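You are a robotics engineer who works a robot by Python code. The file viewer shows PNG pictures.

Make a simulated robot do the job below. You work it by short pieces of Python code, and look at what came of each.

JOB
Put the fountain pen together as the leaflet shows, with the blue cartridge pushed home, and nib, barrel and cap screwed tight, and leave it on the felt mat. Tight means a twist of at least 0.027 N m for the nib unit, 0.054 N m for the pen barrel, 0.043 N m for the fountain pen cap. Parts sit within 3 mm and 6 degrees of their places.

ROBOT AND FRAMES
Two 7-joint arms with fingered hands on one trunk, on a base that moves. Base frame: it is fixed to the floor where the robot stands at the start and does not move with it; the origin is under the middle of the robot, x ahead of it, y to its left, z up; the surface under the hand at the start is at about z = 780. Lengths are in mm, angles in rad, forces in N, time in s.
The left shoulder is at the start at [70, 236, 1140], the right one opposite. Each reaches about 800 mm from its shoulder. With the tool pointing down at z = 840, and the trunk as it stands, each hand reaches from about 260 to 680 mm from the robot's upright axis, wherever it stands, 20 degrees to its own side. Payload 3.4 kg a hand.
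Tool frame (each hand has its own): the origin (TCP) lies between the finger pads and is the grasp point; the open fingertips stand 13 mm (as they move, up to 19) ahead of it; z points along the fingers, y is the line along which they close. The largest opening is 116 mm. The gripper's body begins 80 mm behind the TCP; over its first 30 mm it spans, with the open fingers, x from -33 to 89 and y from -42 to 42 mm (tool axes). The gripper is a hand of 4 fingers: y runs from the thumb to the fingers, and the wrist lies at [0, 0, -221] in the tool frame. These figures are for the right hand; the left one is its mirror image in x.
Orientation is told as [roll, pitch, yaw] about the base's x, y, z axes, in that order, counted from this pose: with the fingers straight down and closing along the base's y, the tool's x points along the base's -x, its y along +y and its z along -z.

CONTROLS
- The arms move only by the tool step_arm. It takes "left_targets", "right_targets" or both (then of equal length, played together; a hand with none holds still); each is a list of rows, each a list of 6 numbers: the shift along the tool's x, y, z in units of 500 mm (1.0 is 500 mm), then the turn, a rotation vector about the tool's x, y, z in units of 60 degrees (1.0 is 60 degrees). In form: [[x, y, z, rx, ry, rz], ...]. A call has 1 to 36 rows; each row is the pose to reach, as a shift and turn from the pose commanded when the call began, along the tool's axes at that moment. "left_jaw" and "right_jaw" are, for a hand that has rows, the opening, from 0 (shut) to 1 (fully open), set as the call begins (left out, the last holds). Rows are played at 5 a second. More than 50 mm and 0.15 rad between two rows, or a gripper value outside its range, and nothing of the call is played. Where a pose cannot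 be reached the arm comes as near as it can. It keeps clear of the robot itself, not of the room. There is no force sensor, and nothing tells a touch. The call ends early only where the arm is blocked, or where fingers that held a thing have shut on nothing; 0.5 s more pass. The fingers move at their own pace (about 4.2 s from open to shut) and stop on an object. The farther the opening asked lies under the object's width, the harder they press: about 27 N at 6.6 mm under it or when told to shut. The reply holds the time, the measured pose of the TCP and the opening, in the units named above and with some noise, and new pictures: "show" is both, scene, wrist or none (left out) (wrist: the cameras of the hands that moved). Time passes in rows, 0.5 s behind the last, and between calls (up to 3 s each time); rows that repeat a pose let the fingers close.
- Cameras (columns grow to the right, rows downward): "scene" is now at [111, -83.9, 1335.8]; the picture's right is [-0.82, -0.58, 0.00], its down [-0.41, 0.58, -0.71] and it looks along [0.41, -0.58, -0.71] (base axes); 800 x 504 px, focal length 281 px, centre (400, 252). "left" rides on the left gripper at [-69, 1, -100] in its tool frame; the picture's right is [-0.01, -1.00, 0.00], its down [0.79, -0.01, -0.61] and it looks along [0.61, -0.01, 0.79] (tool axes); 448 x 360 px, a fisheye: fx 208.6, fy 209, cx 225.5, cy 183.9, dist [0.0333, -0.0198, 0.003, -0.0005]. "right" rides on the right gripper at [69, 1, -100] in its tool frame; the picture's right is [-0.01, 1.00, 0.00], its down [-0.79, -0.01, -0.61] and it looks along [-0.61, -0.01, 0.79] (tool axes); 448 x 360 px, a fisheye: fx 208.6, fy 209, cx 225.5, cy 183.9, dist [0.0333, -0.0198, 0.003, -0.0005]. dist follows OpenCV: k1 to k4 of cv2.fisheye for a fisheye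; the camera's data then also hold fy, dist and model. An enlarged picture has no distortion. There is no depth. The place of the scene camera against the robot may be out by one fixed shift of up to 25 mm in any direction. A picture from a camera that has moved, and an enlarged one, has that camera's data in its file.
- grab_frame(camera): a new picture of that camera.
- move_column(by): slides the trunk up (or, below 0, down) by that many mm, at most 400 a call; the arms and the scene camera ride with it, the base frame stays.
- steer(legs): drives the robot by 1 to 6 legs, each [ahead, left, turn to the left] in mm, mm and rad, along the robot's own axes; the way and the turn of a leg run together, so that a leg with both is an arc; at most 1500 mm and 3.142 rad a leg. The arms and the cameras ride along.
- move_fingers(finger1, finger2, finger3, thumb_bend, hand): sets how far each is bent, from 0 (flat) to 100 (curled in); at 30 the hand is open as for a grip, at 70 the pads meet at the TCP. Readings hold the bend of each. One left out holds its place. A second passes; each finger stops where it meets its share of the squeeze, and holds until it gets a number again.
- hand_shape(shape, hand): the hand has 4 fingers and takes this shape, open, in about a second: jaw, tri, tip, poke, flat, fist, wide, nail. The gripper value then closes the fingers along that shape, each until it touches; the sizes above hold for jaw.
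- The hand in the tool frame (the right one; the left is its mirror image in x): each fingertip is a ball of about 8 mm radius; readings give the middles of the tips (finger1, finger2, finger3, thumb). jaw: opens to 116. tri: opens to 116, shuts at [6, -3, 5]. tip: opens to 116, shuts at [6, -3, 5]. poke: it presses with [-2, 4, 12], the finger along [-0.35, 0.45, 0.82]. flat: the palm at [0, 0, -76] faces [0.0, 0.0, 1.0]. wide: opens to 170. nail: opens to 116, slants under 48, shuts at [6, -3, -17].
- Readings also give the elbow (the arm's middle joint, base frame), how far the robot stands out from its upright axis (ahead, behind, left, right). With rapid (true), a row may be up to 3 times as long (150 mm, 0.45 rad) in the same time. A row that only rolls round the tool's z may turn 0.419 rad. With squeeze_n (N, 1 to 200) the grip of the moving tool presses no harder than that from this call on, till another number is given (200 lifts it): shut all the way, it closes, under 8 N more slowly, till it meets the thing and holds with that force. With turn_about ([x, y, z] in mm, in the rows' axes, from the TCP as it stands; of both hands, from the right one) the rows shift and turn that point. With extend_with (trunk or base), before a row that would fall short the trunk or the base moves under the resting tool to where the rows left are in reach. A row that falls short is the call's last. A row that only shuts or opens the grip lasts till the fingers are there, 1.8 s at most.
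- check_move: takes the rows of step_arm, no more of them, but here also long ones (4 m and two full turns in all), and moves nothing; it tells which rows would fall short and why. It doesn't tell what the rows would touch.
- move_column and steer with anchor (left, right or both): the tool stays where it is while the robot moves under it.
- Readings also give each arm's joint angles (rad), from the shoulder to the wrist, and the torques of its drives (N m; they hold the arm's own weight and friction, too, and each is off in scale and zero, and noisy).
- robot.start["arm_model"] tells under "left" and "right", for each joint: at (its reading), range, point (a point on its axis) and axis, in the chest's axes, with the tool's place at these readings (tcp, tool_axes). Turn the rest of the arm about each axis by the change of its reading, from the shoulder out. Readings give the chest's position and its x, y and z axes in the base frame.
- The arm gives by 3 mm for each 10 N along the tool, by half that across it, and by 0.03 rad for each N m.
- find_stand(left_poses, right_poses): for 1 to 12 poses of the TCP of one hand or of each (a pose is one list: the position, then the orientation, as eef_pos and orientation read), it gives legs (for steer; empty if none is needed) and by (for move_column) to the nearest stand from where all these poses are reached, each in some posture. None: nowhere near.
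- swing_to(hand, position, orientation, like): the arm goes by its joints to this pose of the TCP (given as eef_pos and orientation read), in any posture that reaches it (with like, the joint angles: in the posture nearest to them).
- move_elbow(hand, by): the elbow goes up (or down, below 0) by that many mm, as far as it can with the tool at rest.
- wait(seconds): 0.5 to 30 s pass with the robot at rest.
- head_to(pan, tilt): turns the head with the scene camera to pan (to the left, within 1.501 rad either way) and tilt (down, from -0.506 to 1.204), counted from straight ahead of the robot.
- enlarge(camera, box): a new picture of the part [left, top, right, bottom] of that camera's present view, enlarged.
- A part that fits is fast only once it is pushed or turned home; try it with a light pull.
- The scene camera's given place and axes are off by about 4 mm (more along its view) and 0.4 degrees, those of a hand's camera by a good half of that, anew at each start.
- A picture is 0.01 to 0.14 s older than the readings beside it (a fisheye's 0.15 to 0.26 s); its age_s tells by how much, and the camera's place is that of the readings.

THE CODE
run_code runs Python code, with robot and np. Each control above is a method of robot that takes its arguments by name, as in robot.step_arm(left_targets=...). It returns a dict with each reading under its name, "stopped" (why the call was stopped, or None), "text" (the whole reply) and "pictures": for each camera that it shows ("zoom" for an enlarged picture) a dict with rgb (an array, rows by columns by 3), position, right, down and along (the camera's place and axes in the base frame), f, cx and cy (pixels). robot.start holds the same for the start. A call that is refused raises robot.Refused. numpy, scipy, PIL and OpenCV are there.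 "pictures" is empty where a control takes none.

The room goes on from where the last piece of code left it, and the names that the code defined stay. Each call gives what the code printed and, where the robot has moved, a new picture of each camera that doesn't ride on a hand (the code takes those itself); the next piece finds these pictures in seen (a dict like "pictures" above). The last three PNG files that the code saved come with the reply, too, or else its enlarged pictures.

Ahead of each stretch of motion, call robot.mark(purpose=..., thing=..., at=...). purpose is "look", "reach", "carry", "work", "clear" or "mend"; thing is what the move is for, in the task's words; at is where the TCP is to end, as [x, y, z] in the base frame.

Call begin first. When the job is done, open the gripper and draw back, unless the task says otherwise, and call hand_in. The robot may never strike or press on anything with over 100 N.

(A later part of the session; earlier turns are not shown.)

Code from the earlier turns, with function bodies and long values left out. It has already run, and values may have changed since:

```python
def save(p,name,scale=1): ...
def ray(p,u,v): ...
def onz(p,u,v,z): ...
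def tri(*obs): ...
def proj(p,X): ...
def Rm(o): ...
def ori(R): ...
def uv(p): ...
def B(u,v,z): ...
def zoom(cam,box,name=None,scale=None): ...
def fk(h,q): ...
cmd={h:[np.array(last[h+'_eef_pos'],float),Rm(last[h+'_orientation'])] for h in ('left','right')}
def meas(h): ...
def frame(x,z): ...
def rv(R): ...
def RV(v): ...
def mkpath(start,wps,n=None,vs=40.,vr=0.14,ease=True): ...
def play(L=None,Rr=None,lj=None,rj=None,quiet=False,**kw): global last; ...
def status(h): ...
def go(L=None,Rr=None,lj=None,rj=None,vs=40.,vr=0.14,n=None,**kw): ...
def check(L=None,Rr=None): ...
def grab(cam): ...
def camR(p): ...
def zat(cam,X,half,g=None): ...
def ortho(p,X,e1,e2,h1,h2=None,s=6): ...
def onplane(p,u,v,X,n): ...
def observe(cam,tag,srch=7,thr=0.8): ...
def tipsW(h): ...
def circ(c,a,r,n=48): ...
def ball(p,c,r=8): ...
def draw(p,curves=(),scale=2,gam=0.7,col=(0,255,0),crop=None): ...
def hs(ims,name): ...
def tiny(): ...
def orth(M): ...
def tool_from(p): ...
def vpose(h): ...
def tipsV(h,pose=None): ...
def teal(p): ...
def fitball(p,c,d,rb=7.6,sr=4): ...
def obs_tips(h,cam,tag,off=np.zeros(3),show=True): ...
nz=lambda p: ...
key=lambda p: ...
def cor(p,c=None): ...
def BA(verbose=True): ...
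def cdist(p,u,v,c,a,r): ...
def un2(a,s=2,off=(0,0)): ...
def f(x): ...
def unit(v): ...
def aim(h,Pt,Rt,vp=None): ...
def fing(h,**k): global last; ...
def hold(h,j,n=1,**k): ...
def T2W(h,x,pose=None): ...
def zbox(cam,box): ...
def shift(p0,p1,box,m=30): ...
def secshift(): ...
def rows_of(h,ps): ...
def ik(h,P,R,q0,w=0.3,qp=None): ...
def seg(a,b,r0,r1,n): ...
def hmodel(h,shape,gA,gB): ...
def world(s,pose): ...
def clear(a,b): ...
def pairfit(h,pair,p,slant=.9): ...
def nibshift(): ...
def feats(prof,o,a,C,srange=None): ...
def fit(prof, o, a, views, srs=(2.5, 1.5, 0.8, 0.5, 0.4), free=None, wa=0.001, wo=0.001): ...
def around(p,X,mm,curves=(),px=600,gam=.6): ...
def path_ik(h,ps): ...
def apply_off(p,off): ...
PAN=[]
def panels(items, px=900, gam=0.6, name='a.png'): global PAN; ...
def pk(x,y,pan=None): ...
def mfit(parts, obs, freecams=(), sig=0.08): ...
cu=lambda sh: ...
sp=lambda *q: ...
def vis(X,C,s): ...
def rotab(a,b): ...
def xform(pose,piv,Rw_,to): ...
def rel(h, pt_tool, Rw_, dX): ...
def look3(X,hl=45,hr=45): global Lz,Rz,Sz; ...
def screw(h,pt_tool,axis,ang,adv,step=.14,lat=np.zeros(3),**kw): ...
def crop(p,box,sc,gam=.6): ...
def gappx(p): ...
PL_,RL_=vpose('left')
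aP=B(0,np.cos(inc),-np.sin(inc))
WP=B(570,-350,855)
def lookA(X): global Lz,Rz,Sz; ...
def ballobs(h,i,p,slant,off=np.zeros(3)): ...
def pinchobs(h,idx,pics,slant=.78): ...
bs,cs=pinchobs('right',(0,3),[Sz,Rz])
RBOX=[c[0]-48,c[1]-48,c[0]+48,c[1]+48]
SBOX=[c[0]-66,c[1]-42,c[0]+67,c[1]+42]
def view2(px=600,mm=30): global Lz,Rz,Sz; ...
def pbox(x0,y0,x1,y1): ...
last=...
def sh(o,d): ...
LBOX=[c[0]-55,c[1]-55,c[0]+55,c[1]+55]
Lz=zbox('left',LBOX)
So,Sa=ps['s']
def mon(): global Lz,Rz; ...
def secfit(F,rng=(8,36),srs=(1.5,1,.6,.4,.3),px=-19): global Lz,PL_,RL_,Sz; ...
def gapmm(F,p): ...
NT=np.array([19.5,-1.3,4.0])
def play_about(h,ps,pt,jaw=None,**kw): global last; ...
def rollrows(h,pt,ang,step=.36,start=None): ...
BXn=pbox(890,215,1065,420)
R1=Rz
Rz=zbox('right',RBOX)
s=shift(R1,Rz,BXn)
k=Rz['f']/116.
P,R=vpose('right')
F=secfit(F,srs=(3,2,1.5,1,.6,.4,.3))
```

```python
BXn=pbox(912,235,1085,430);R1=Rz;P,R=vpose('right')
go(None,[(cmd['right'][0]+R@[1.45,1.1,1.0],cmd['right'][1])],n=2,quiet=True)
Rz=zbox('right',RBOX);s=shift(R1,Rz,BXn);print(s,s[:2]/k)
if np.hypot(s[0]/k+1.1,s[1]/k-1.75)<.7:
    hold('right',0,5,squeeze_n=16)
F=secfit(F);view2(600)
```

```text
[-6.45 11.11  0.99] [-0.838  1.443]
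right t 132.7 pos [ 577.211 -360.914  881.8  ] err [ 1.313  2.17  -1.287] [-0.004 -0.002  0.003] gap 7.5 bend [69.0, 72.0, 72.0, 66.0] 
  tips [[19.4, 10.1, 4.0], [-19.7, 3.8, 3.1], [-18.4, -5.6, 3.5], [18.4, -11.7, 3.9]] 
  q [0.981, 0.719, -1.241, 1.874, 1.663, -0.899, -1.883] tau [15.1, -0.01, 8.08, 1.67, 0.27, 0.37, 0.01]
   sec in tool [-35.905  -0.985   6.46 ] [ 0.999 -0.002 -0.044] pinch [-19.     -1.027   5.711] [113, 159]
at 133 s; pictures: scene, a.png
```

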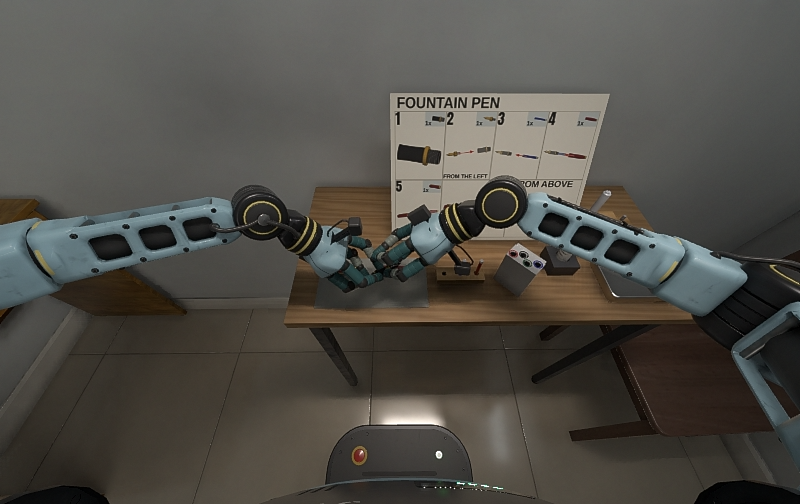

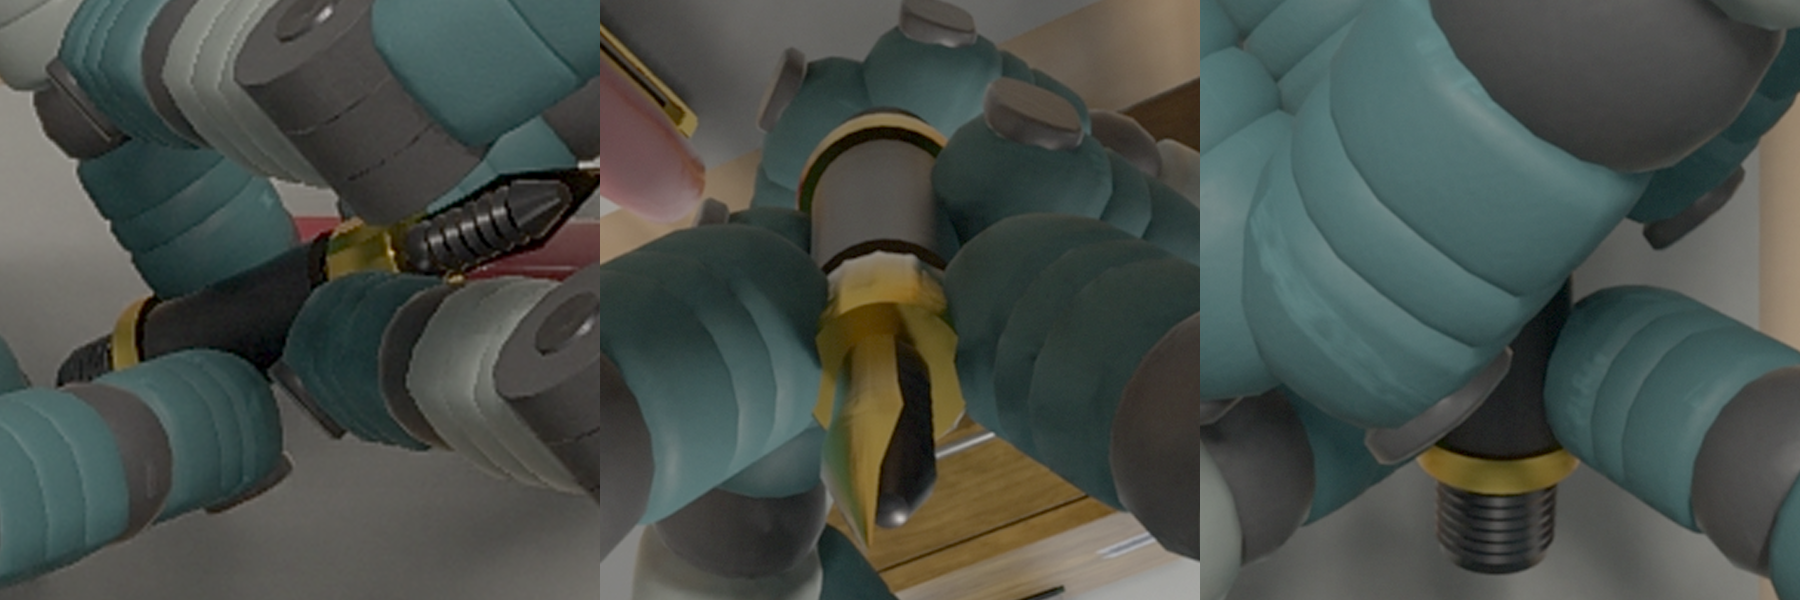

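```python
robot.mark(purpose='work',thing='nib unit',at=(So-5*Sa).tolist())
NT=np.array([17.8,-0.8,4.0]);GR=Rz;tot=0
PL_,RL_=vpose('left');Sa0=RL_@unit([1,0,-.02]);BXn=pbox(835,255,945,400)
for ang in (1.0,1.4):
    lat=24*(F['a']-Sa0)*.7;lat-=Sa0*(lat@Sa0);lat*=min(1,0.8/np.linalg.norm(lat));print('lat',RL_.T@lat)
    screw('right',NT,Sa0,ang,ang*.22,lat=lat);tot+=ang;s=mon();F=secfit(F);print('   gap',gapmm(F,Lz))
    if F['pin'][2]>7.3 or last['stopped']: break
view2(660)
```

```text
lat [-0.008 -0.041 -0.408]
1.0 ring [ 0.67 -5.72  0.98] f1 [0.24 0.11] th [ 3.29 -2.78] Ltips [[11.0, 4.3], [-12.0, 3.8]] Rtips [[19.4, 10.1, 4.0], [18.4, -11.7, 3.9]] 
   tauR [1.69, 0.15, 0.26, 0.1] tauL [11.62, 1.54, 6.29, -0.05, 0.56, -0.32, 0.06] q7 -1.012
   sec in tool [-35.734  -1.003   6.761] [ 0.999 -0.006 -0.039] pinch [-19.     -1.099   6.103] [104, 172]
   gap []
lat [-0.006 -0.102 -0.328]
2.4 ring [ 1.43 -5.99  0.94] f1 [ 0.91 -0.96] th [ 3.74 -2.81] Ltips [[11.0, 4.3], [-12.0, 3.8]] Rtips [[19.4, 10.1, 4.0], [18.9, -12.1, 4.4]] 
   tauR [1.61, 0.49, -0.02, 0.05] tauL [11.61, 2.06, 6.91, -0.86, 0.32, -0.51, 0.12] q7 0.319
   sec in tool [-36.631  -1.402   5.163] [ 1.     0.01  -0.027] pinch [-19.     -1.23    4.688] [115, 217]
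   gap [1.25, 1.05, 1.0, 0.95]
at 138 s; pictures: scene, a.png
```

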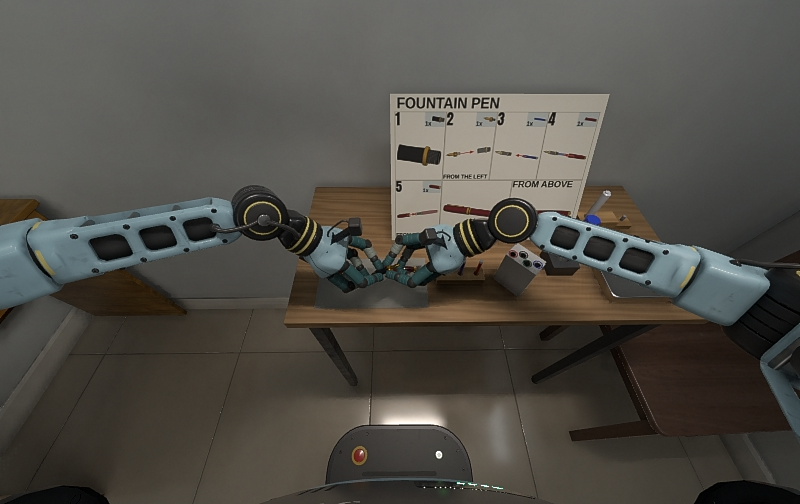

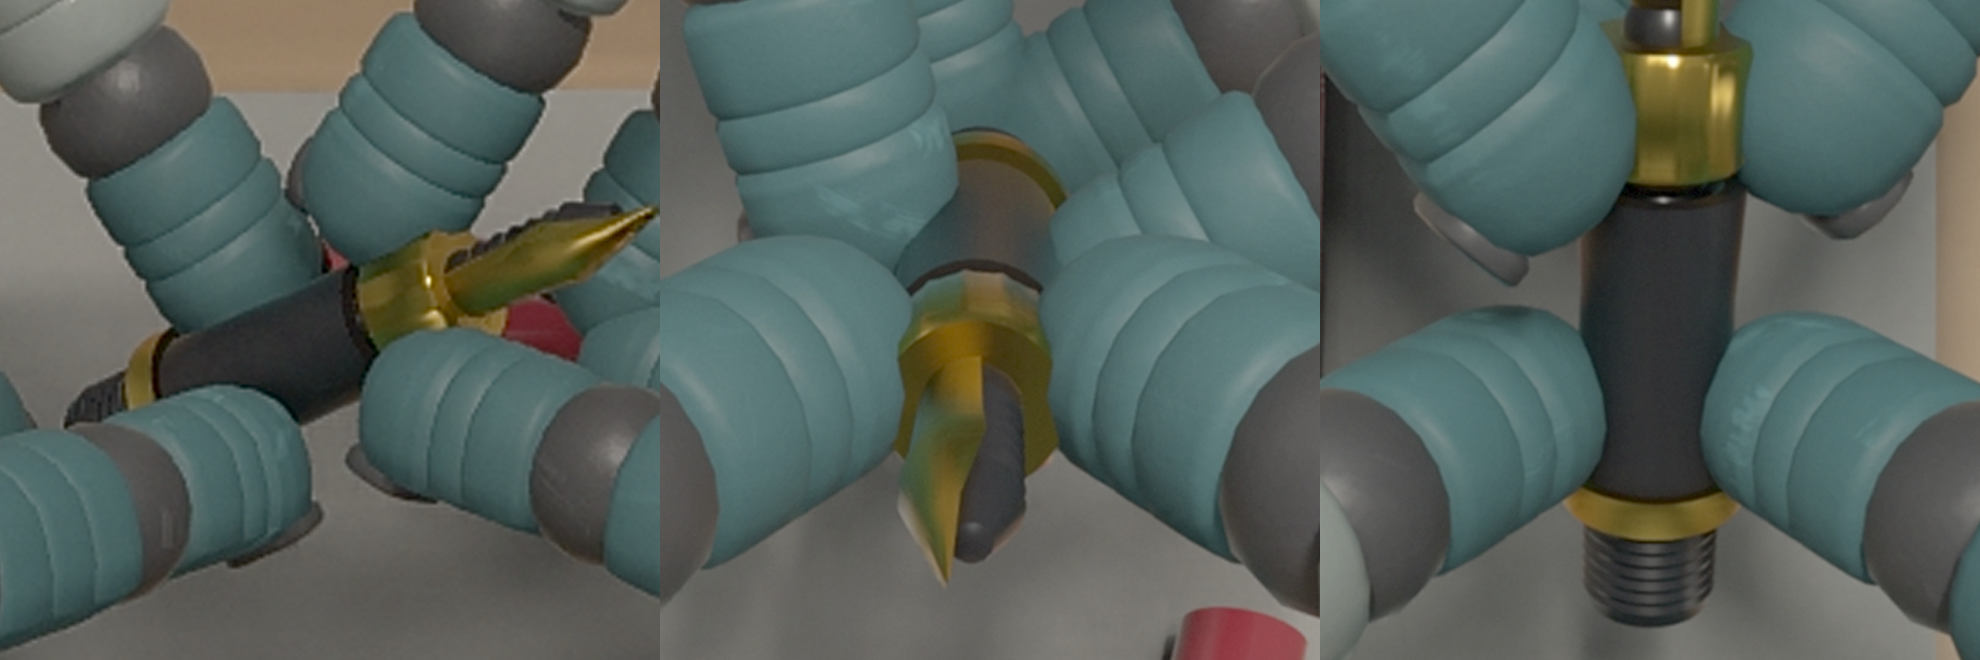

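```python
LG=[Lz]
screw('right',NT,Sa0,1.1,.22);tot+=1.1;s=mon();LG.append(Lz)
if abs(s[1])<10:
    screw('right',NT,Sa0,1.2,.24);tot+=1.2;s=mon()
F=secfit(F);view2(500)
hs([crop(p,(175,50,295,190),4) for p in LG],'b.png')
```

```text
3.5 ring [-1.13 -5.44  0.94] f1 [ 4.1  -2.43] th [-1.24  0.14] Ltips [[9.6, 3.7], [-10.5, 3.2]] Rtips [[19.4, 10.1, 4.0], [18.1, -12.6, 3.6]] 
   tauR [2.45, 0.58, 0.18, 0.01] tauL [11.53, 1.54, 6.31, -0.97, 0.19, -0.66, 0.18] q7 1.541
4.7 ring [ 1.06 -6.97  0.89] f1 [7.39 0.92] th [ 17.63 -29.53] Ltips [[9.6, 3.7], [-11.7, 4.1]] Rtips [[18.9, 8.4, 4.1], [18.0, -13.2, 3.7]] 
   tauR [1.82, 0.48, 0.52, -0.05] tauL [11.24, 1.61, 6.38, -0.38, 0.5, -0.6, 0.15] q7 2.892
   sec in tool [-36.034  -1.951   5.793] [1.    0.024 0.004] pinch [-19.     -1.537   5.859] [107, 149]
at 142 s; pictures: scene, a.png, b.png
```

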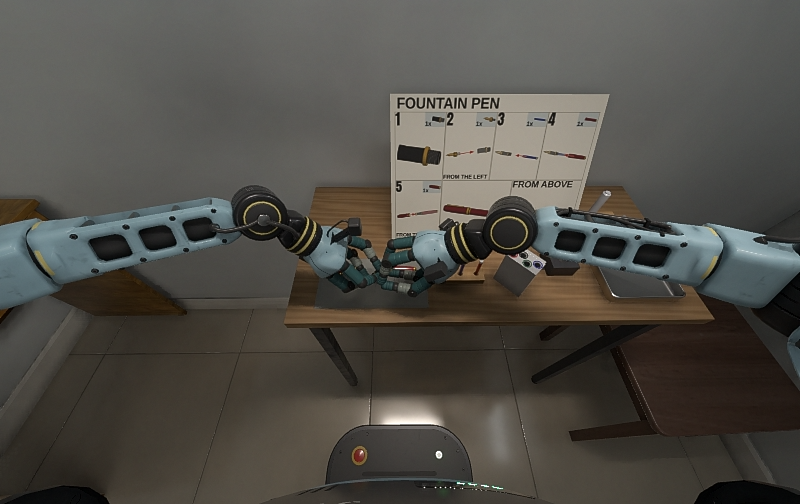

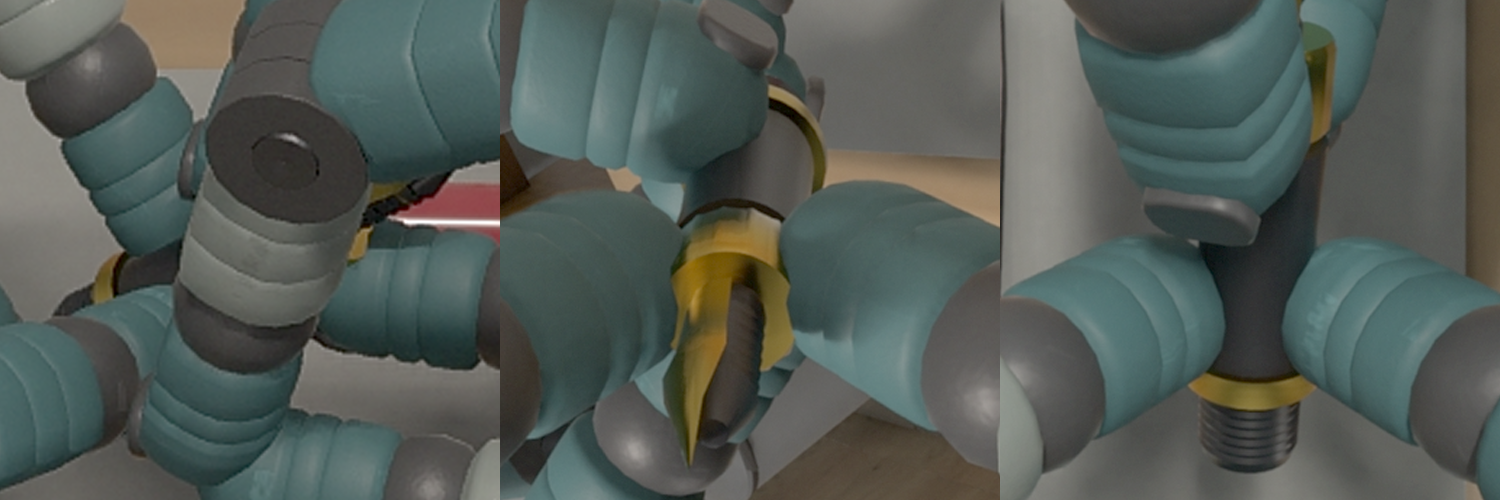

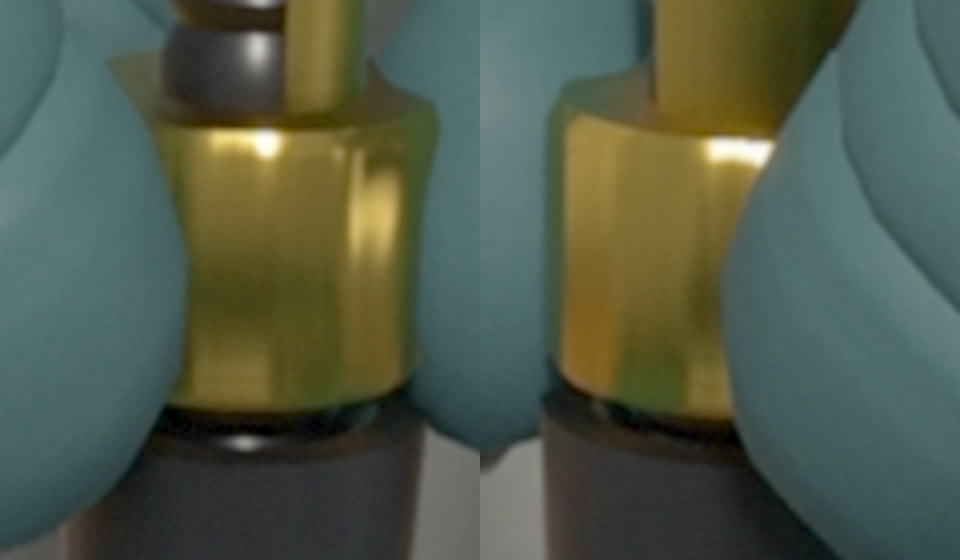

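```python
robot.mark(purpose='mend',thing='grip section',at=cmd['left'][0].tolist())
hold('left',16,quiet=True)
p,R=cmd['left']
play([(p+R@[0,-.3,1.2],R),(p+R@[0,-.5,2.0],R),(p+R@[0,-.5,2.0],R)])
Rz=zat('right',WP,45);Lz=zbox('left',LBOX);Sz=zbox('scene',SBOX)
panels([(Sz,WP,30),(Rz,WP,26),(Lz,WP-5*aP,28)],px=660);
```

```text
left t 144.2 pos [ 571.199 -333.598  844.7  ] err [-0.201  2.167 -1.75 ] [-0.004  0.004 -0.002] gap 16.4 bend [65.0, 65.0, 65.0, 64.0] 
  tips [[-18.8, 15.7, 4.0], [18.6, 15.0, 3.9], [19.5, -14.6, 5.5], [-20.0, -14.5, 3.5]] 
  q [1.286, 0.939, -1.637, 1.963, -1.396, 0.785, -2.302] tau [11.25, 1.63, 6.31, 0.12, 0.62, -0.37, 0.11]
at 144 s; pictures: scene, a.png
```

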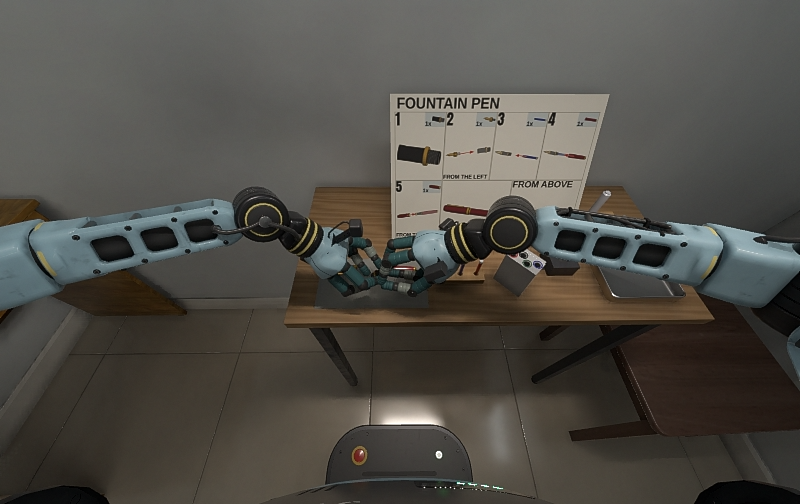

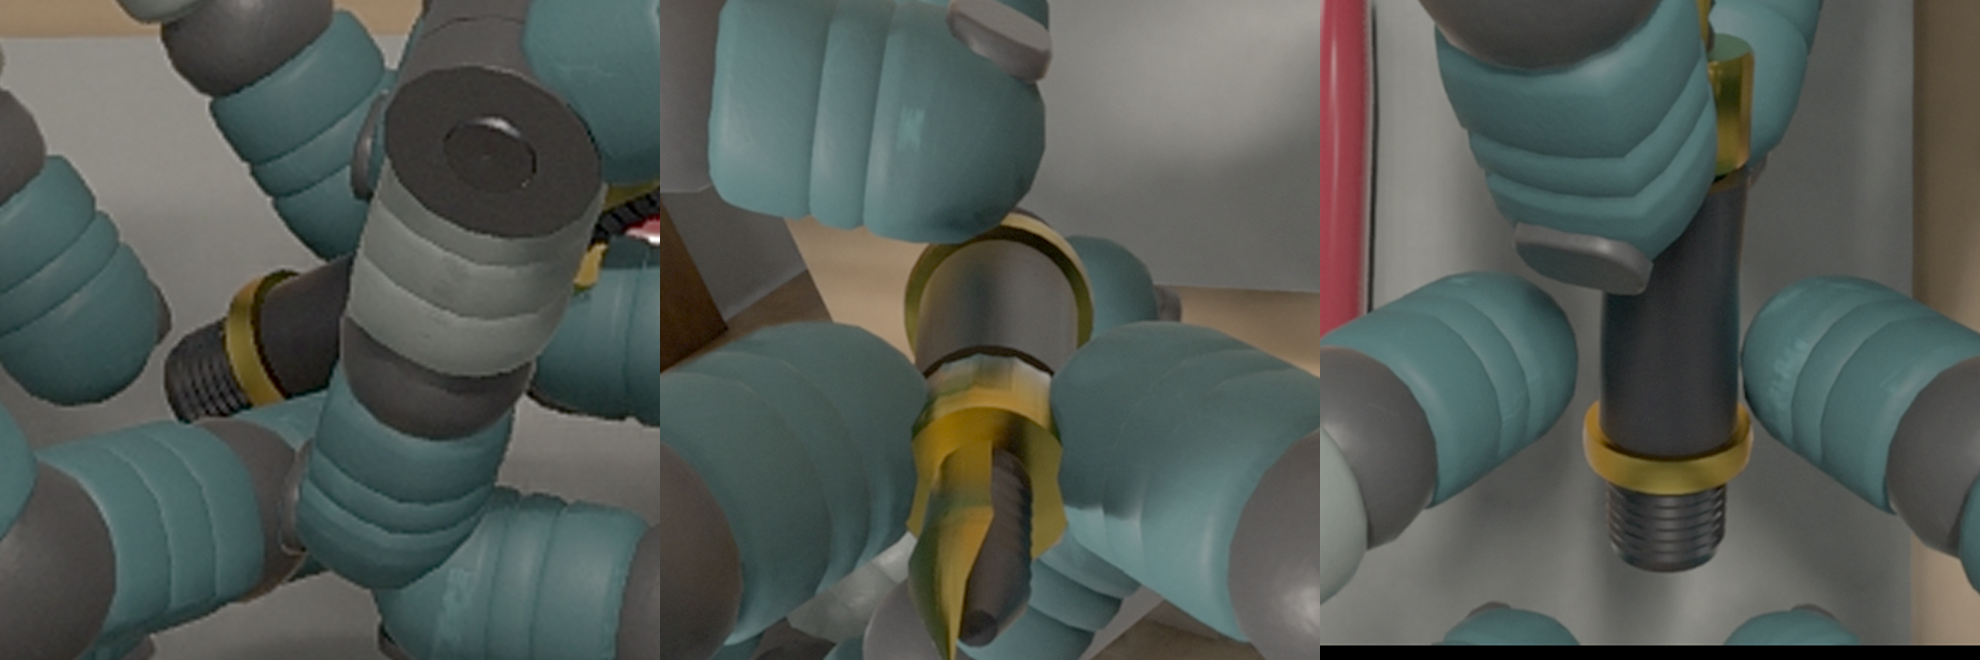

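```python
obs=[('s',0,.01,6.05,.05,[(1747,178),(990,344),(935,368),(1048,370)]),
('s',22.35,.1,7.7,.05,[(1584,428),(1753,430),(1668,466),(1001,223),(906,310),(1094,308),(288,271),(252,325)]),('s',25.45,.1,7.7,.05,[(1668,494),(1010,213),(226,335)]),('s',22.3,.1,6.25,.05,[(1000,240),(1668,456)]),('s',34.9,.3,5.4,.15,[(1666,572),(164,372)])]
ps,co=mfit({'s':(F['o'],F['a'],.05)},obs,['right','left']);So,Sa=ps['s']
f1,e=tri(sh(pk(945,142),co[0]),sh(pk(1488,362),co[1]));P,R=vpose('left');print(e,'f1 in tool',R.T@(f1+co[1]-P))
d=R.T@(So-f1);at=R.T@Sa;s_=-d[0]/at[0];print('s at pinch',s_,'axis - f1',d+at*s_,'axis dir',at)
print('axis in tool',R.T@(So+s_*Sa+co[1]-P))
```

```text
rms 0.08 geom [(-0.0, 6.01), (22.38, 7.66), (25.38, 7.67), (22.35, 6.28), (35.14, 5.5)] cam [array([-0.2,  0.6, -0.3]), array([-1.3,  0.6, -0.6])]
s [ 569.69  -365.208  866.666] [-0.012  0.774 -0.633]
[0.42, 0.42] f1 in tool [-19.545  14.536   2.864]
s at pinch 17.605322005390175 axis - f1 [  0.    -15.647  -2.011] axis dir [ 1.     0.    -0.006]
axis in tool [-19.545  -1.111   0.853]
at 144 s; pictures: none, as the robot has not moved
```

```python
PAN0=PAN;F=secfit(F)
P,R=vpose('left')
o=ballobs('left',1,Sz,.75);f2=onplane(*o[0],P+R@[0,15,0]-F['off'][1],R[:,1]);print('f2 scene',R.T@(f2+F['off'][1]-P),o[2])
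o=ballobs('left',2,Sz,.75);f3=onplane(*o[0],P+R@[0,-14.6,0]-F['off'][1],R[:,1]);print('f3 scene',R.T@(f3+F['off'][1]-P),o[2],F['off'][1])
d=unit(F['o']-Sz['position']);print(R.T@d,R.T@unit(F['o']-Rz['position']))
cs=[ball(Sz,F['o']+17*F['a']+R@[x,y,0],7.7) for x in (0,38) for y in (15.7,-13.9)]
cr=[ball(Rz,So+co[0]+17.5*Sa+R@[x,y,0],7.7) for x in (0,38) for y in (15.7,-13.9)]
panels([(Sz,WP+8*aP,36,cs),(Rz,WP,26,cr)],px=750);
```

```text
sec in tool [-36.618  -1.024   2.627] [ 0.999 -0.003 -0.043] pinch [-19.     -1.081   1.871] [154, 253]
f2 scene [17.174 15.     2.408] 31
Traceback (most recent call last):
  File "code89", line 5, in <module>
    o=ballobs('left',2,Sz,.75);f3=onplane(*o[0],P+R@[0,-14.6,0]-F['off'][1],R[:,1]);print('f3 scene',R.T@(f3+F['off'][1]-P),o[2],F['off'][1])
                                           ~^^^
TypeError: 'NoneType' object is not subscriptable
at 144 s; pictures: 691_zoom.png, 692_zoom.png
```

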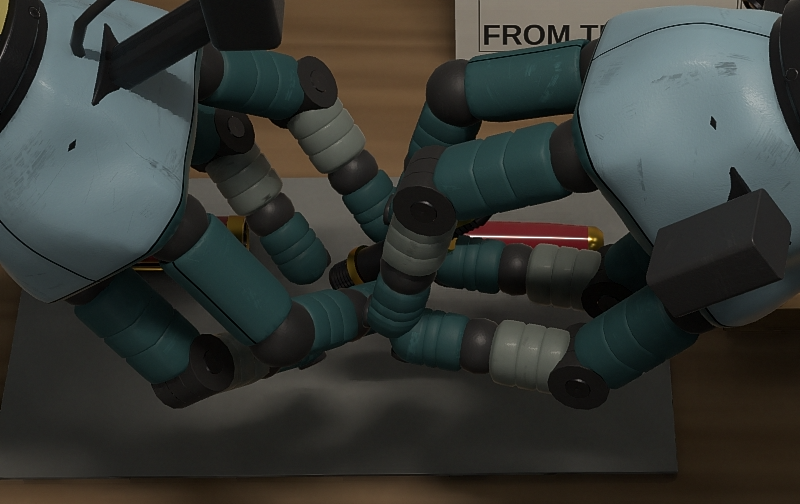

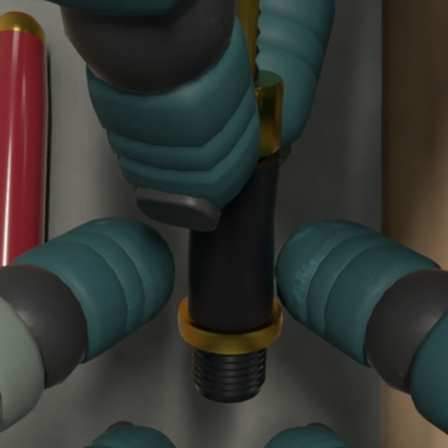

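```python
p,R=cmd['left']
play([(p+R@[0,-.3,-.6],R)],quiet=True);F=secfit(F)
hold('left',0,5,squeeze_n=200);F=secfit(F)
Rz=zat('right',WP,45)
panels([(Rz,WP,26),(Lz,WP-5*aP,28)],px=660);
```

```text
sec in tool [-37.568  -0.835   1.194] [ 0.999 -0.008 -0.04 ] pinch [-19.     -0.98    0.454] [155, 249]
left t 147.7 pos [ 571.015 -333.676  845.2  ] err [-0.085  1.704 -1.71 ] [-0.003  0.004 -0.001] gap 6.5 bend [69.0, 71.0, 72.0, 66.0] 
  tips [[-18.8, 10.0, 4.2], [19.0, 6.1, 4.0], [19.1, -4.6, 3.5], [-19.0, -12.7, 3.1]] 
  q [1.286, 0.939, -1.637, 1.965, -1.398, 0.787, -2.3] tau [11.93, 2.07, 7.03, 0.0, 0.56, -0.6, 0.09]
   sec in tool [-37.319  -0.324  -0.322] [ 1.    -0.013 -0.007] pinch [-19.     -0.565  -0.451] [129, 180]
at 148 s; pictures: scene, a.png
```

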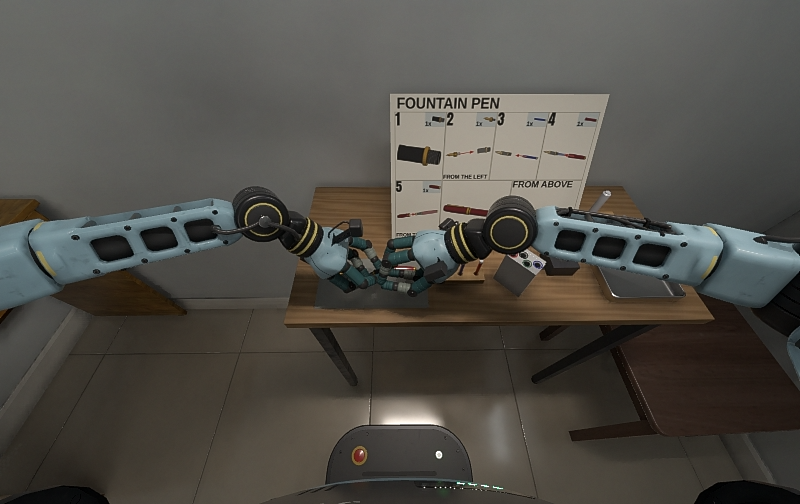

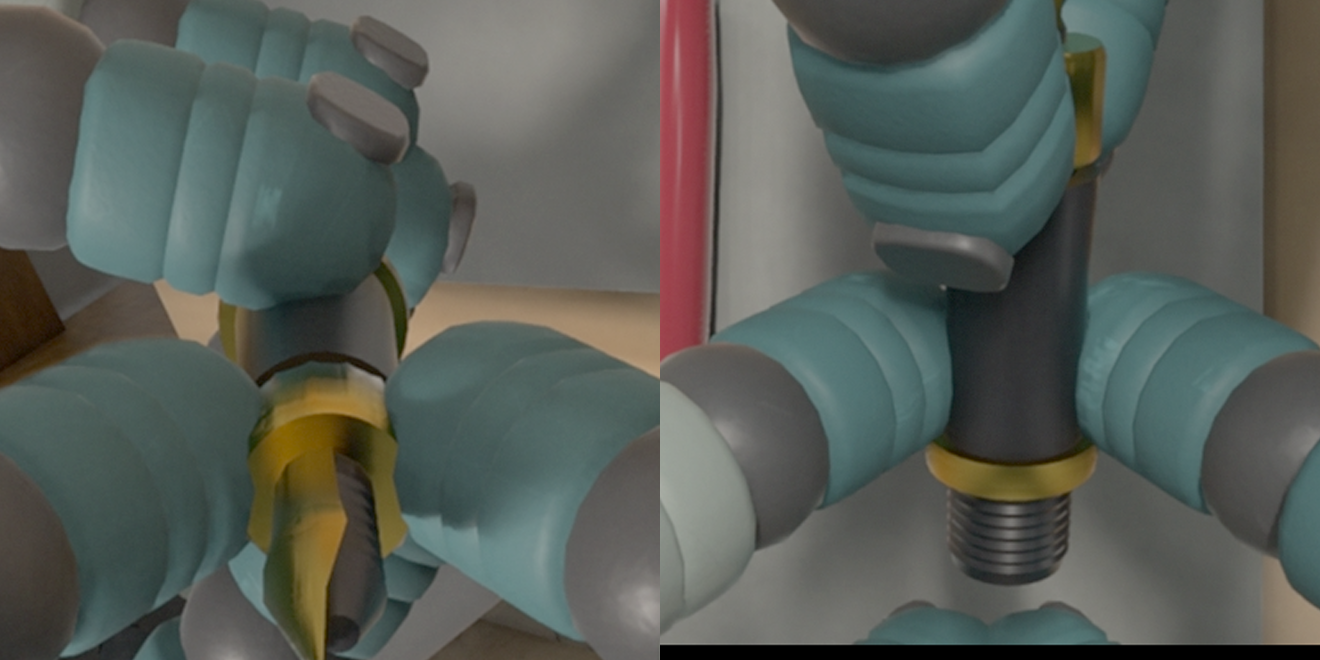

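```python
Rref=PAN0[1][0];PAN=PAN0;BXa=pbox(870,20,1050,200);BXb=pbox(905,245,1098,335)
g=grab('right')
hold('left',16,quiet=True)
p,R=cmd['left']
play([(p+R@[0,0,-1.0],R),(p+R@[0,0,-1.7],R),(p+R@[0,0,-1.7],R)],quiet=True)
Rz=zat('right',WP,45);Lz=zbox('left',LBOX)
sa=shift(Rref,Rz,BXa);sb=shift(Rref,Rz,BXb);dd=(sb-sa)[:2]/(Rz['f']/132)/[1,.92];print(sa,sb,'offset now',-2.0+dd@[.93,-.36],'dy',dd@[-.36,-.93])
panels([(Rz,WP,26),(Lz,WP-5*aP,28)],px=500);
```

```text
[-16.49   2.36   0.98] [-4.29  0.07  0.93] offset now -0.26390687767418375 dy -0.294562041067992
at 150 s; pictures: scene, a.png
```

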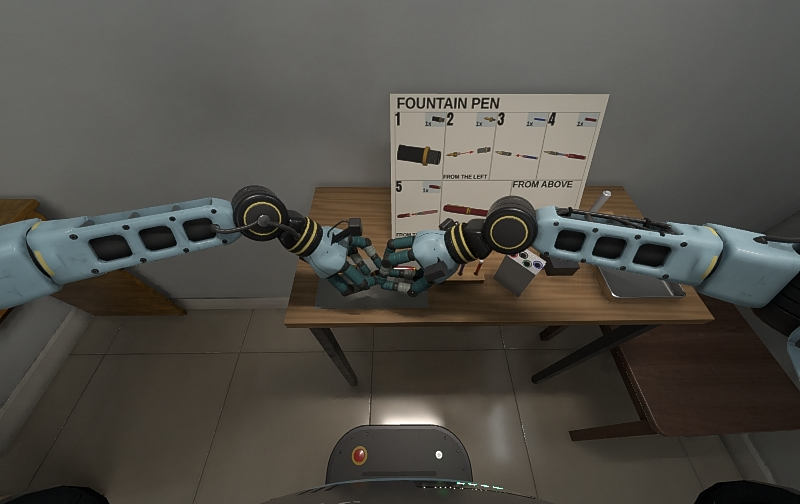

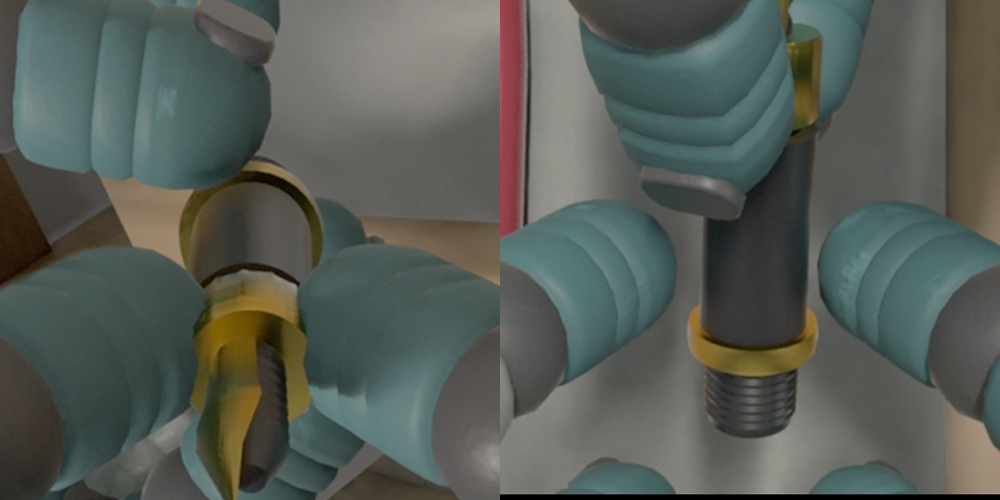

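```python
hold('left',0,5,squeeze_n=200);F=secfit(F);L1_=Lz
robot.mark(purpose='work',thing='nib unit',at=(So-5*Sa).tolist())
hold('right',30,quiet=True);F=secfit(F)
NT=np.array([18.4,-0.8,4.0]);P,R=cmd['right']
screw('right',NT,F['a'],-5.28,-0.5,step=.147);status('right')
F=secfit(F);view2(660)
```

```text
left t 152.8 pos [ 569.672 -334.353  846.8  ] err [-1.428 -0.065 -1.412] [-0.006  0.005 -0.001] gap 5.2 bend [68.0, 72.0, 72.0, 68.0] 
  tips [[-19.1, 11.3, 4.4], [18.3, 4.4, 3.9], [18.4, -5.3, 3.4], [-19.3, -9.6, 3.4]] 
  q [1.29, 0.941, -1.635, 1.969, -1.396, 0.791, -2.3] tau [12.18, 2.14, 7.0, -0.75, 0.41, -0.8, 0.13]
   sec in tool [-36.231   0.122   2.377] [ 0.997  0.049 -0.066] pinch [-19.      0.974   1.236] [137, 173]
   sec in tool [-35.65    0.493   3.348] [ 0.997  0.033 -0.075] pinch [-19.      1.045   2.102] [42, 208]
right t 161.8 pos [ 565.773 -361.081  884.8  ] err [-0.259  1.713  0.228] [ 0.    -0.001  0.004] gap 30.8 bend [60.0, 60.0, 60.0, 59.0] 
  tips [[19.3, 22.7, 3.9], [-18.9, 23.2, 4.6], [-19.1, -23.1, 3.1], [19.0, -22.9, 3.5]] 
  q [0.899, 0.735, -1.175, 1.904, 1.67, -0.895, -2.501] tau [13.81, 0.6, 8.02, 2.19, 0.2, 0.45, 0.01]
   sec in tool [-35.81    0.262   3.144] [ 0.997  0.031 -0.071] pinch [-19.      0.788   1.951] [104, 264]
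at 162 s; pictures: scene, a.png
```

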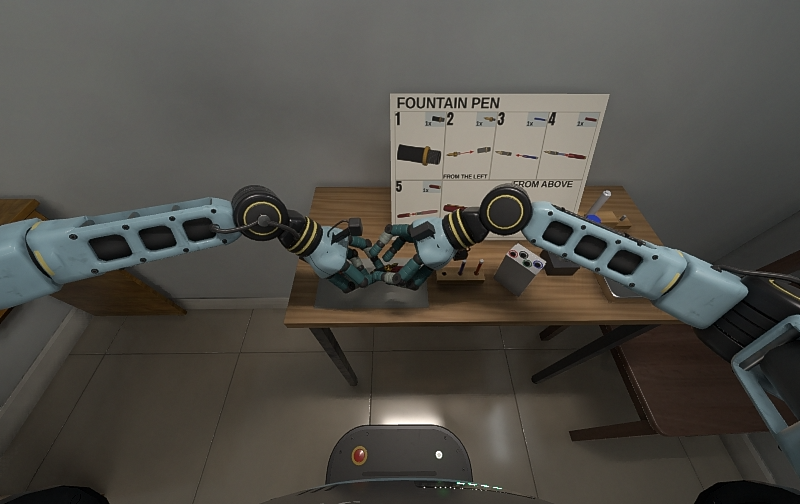

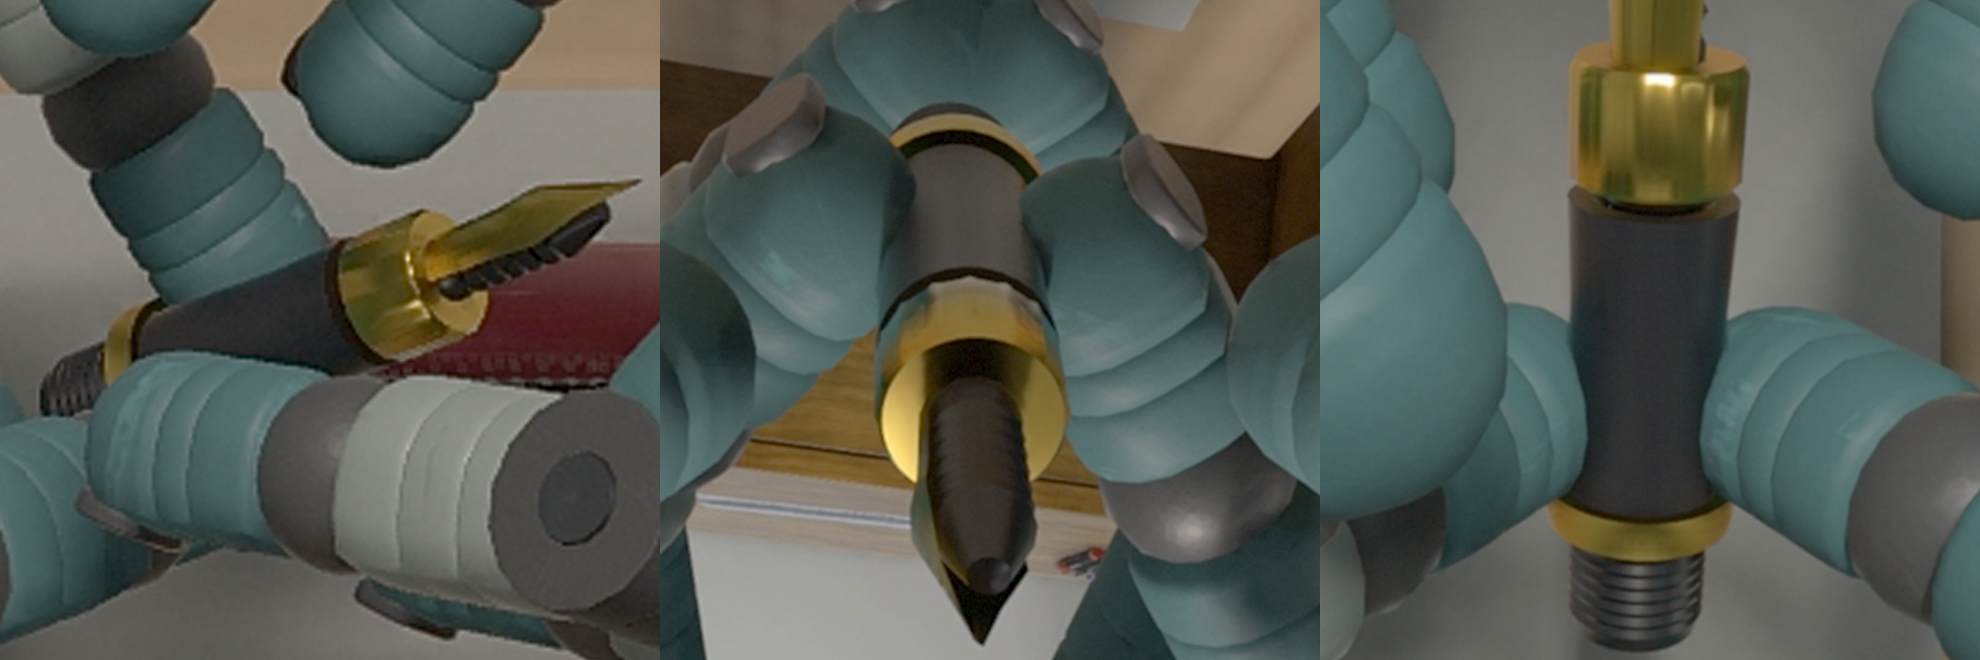

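```python
P,R=vpose('right')
screw('right',NT,F['a'],-0.42,0,step=.11,lat=R@[-2.4,-0.5,-0.7]);status('right')
view2(660)
```

```text
right t 163.1 pos [ 558.919 -361.047  883.9  ] err [-0.199  2.608 -0.288] [ 0.    -0.001  0.008] gap 30.8 bend [60.0, 60.0, 60.0, 59.0] 
  tips [[19.3, 22.7, 3.9], [-18.9, 23.2, 4.6], [-19.1, -23.1, 3.1], [19.0, -22.9, 3.5]] 
  q [0.89, 0.745, -1.173, 1.951, 1.602, -0.897, -2.85] tau [13.74, 0.76, 8.05, 1.86, 0.19, 0.45, -0.02]
at 163 s; pictures: scene, a.png
```

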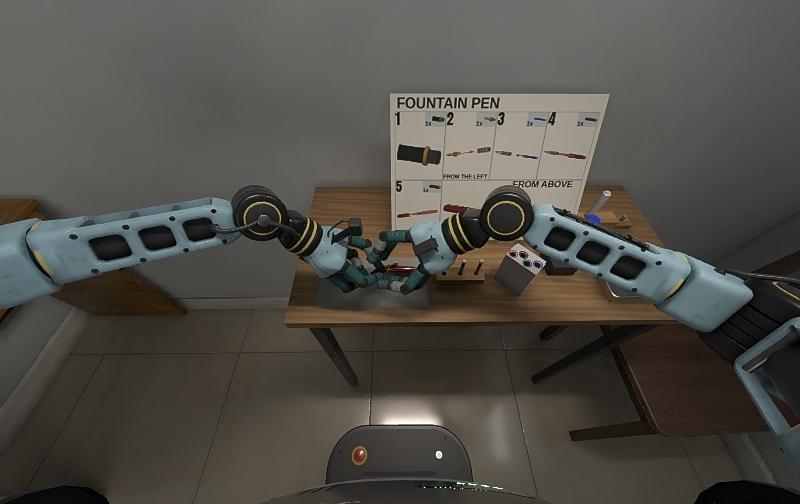

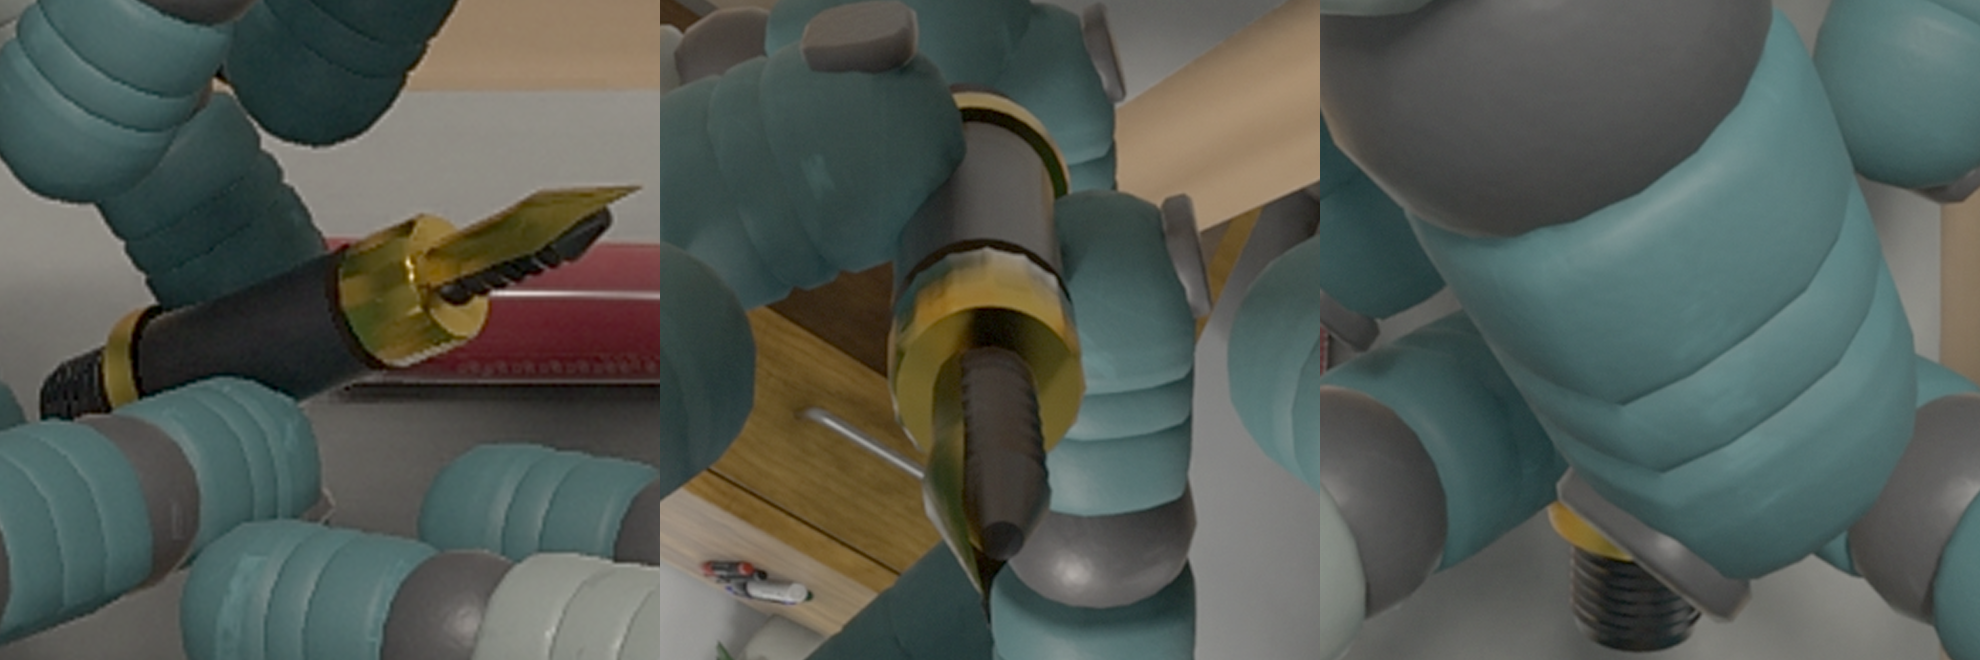

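```python
hold('right',0,5,squeeze_n=16)
NT=np.array([18.9,-0.6,4.0]);tot=0;GL=zbox('left',LBOX);GR=zbox('right',RBOX);GL=L1_
F=secfit(F);PL_,RL_=vpose('left');Sa0=RL_@unit([1,.02,-.05]);RG=[GR]
for ang in (1.6,1.8):
    lat=23*(F['a']-Sa0)*.6;lat-=Sa0*(lat@Sa0);lat*=min(1,0.7/np.linalg.norm(lat));print('lat',RL_.T@lat)
    screw('right',NT,Sa0,ang,ang*.17,lat=lat);tot+=ang;s=mon();F=secfit(F);print('   gap',gapmm(F,Lz));RG.append(Rz)
    if not -0.5<F['pin'][2]<6 or last['stopped']: break
view2(660);hs([crop(p,(120,130,330,430),1.5) for p in RG],'b.png')
```

```text
right t 165.9 pos [ 558.891 -361.494  884.3  ] err [-0.227  2.161  0.112] [ 0.003 -0.001  0.006] gap 5.4 bend [68.0, 72.0, 71.0, 67.0] 
  tips [[19.0, 10.7, 3.8], [-19.0, 3.4, 3.7], [-18.7, -5.9, 4.1], [19.3, -10.9, 3.8]] 
  q [0.888, 0.747, -1.171, 1.953, 1.604, -0.897, -2.852] tau [14.2, 0.74, 8.05, 1.9, 0.25, 0.32, 0.02]
   sec in tool [-35.551  -0.487   4.127] [ 0.995  0.031 -0.1  ] pinch [-19.      0.025   2.463] [32, 230]
lat [-0.037  0.147 -0.683]
1.6 ring [ 7.94 -0.12  0.97] f1 [5.78 0.36] th [2.2  2.03] Ltips [[11.6, 2.7], [-10.2, 3.3]] Rtips [[19.0, 10.7, 3.8], [19.3, -10.9, 3.8]] 
   tauR [2.28, 0.66, 0.54, 0.03] tauL [11.01, 1.8, 5.76, -0.02, 0.49, -0.29, 0.13] q7 -1.438
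   sec in tool [-35.432   0.022   3.639] [ 0.998  0.015 -0.064] pinch [-19.      0.269   2.591] [135, 212]
   gap [0.55, 0.9]
lat [-0.008 -0.072 -0.177]
3.4 ring [ 7.8  -0.57  0.95] f1 [4.99 0.75] th [ 3.62 -4.07] Ltips [[11.6, 2.7], [-10.2, 3.3]] Rtips [[19.0, 10.7, 3.8], [19.3, -10.9, 3.8]] 
   tauR [1.58, 0.29, 0.72, 0.11] tauL [10.99, 0.97, 5.76, 0.24, 0.58, -0.11, 0.07] q7 0.386
   sec in tool [-36.561   0.146   1.834] [ 0.999  0.012 -0.051] pinch [-19.      0.365   0.934] [139, 244]
   gap [0.2, -0.15, -0.1, -0.05]
at 172 s; pictures: scene, a.png, b.png
```

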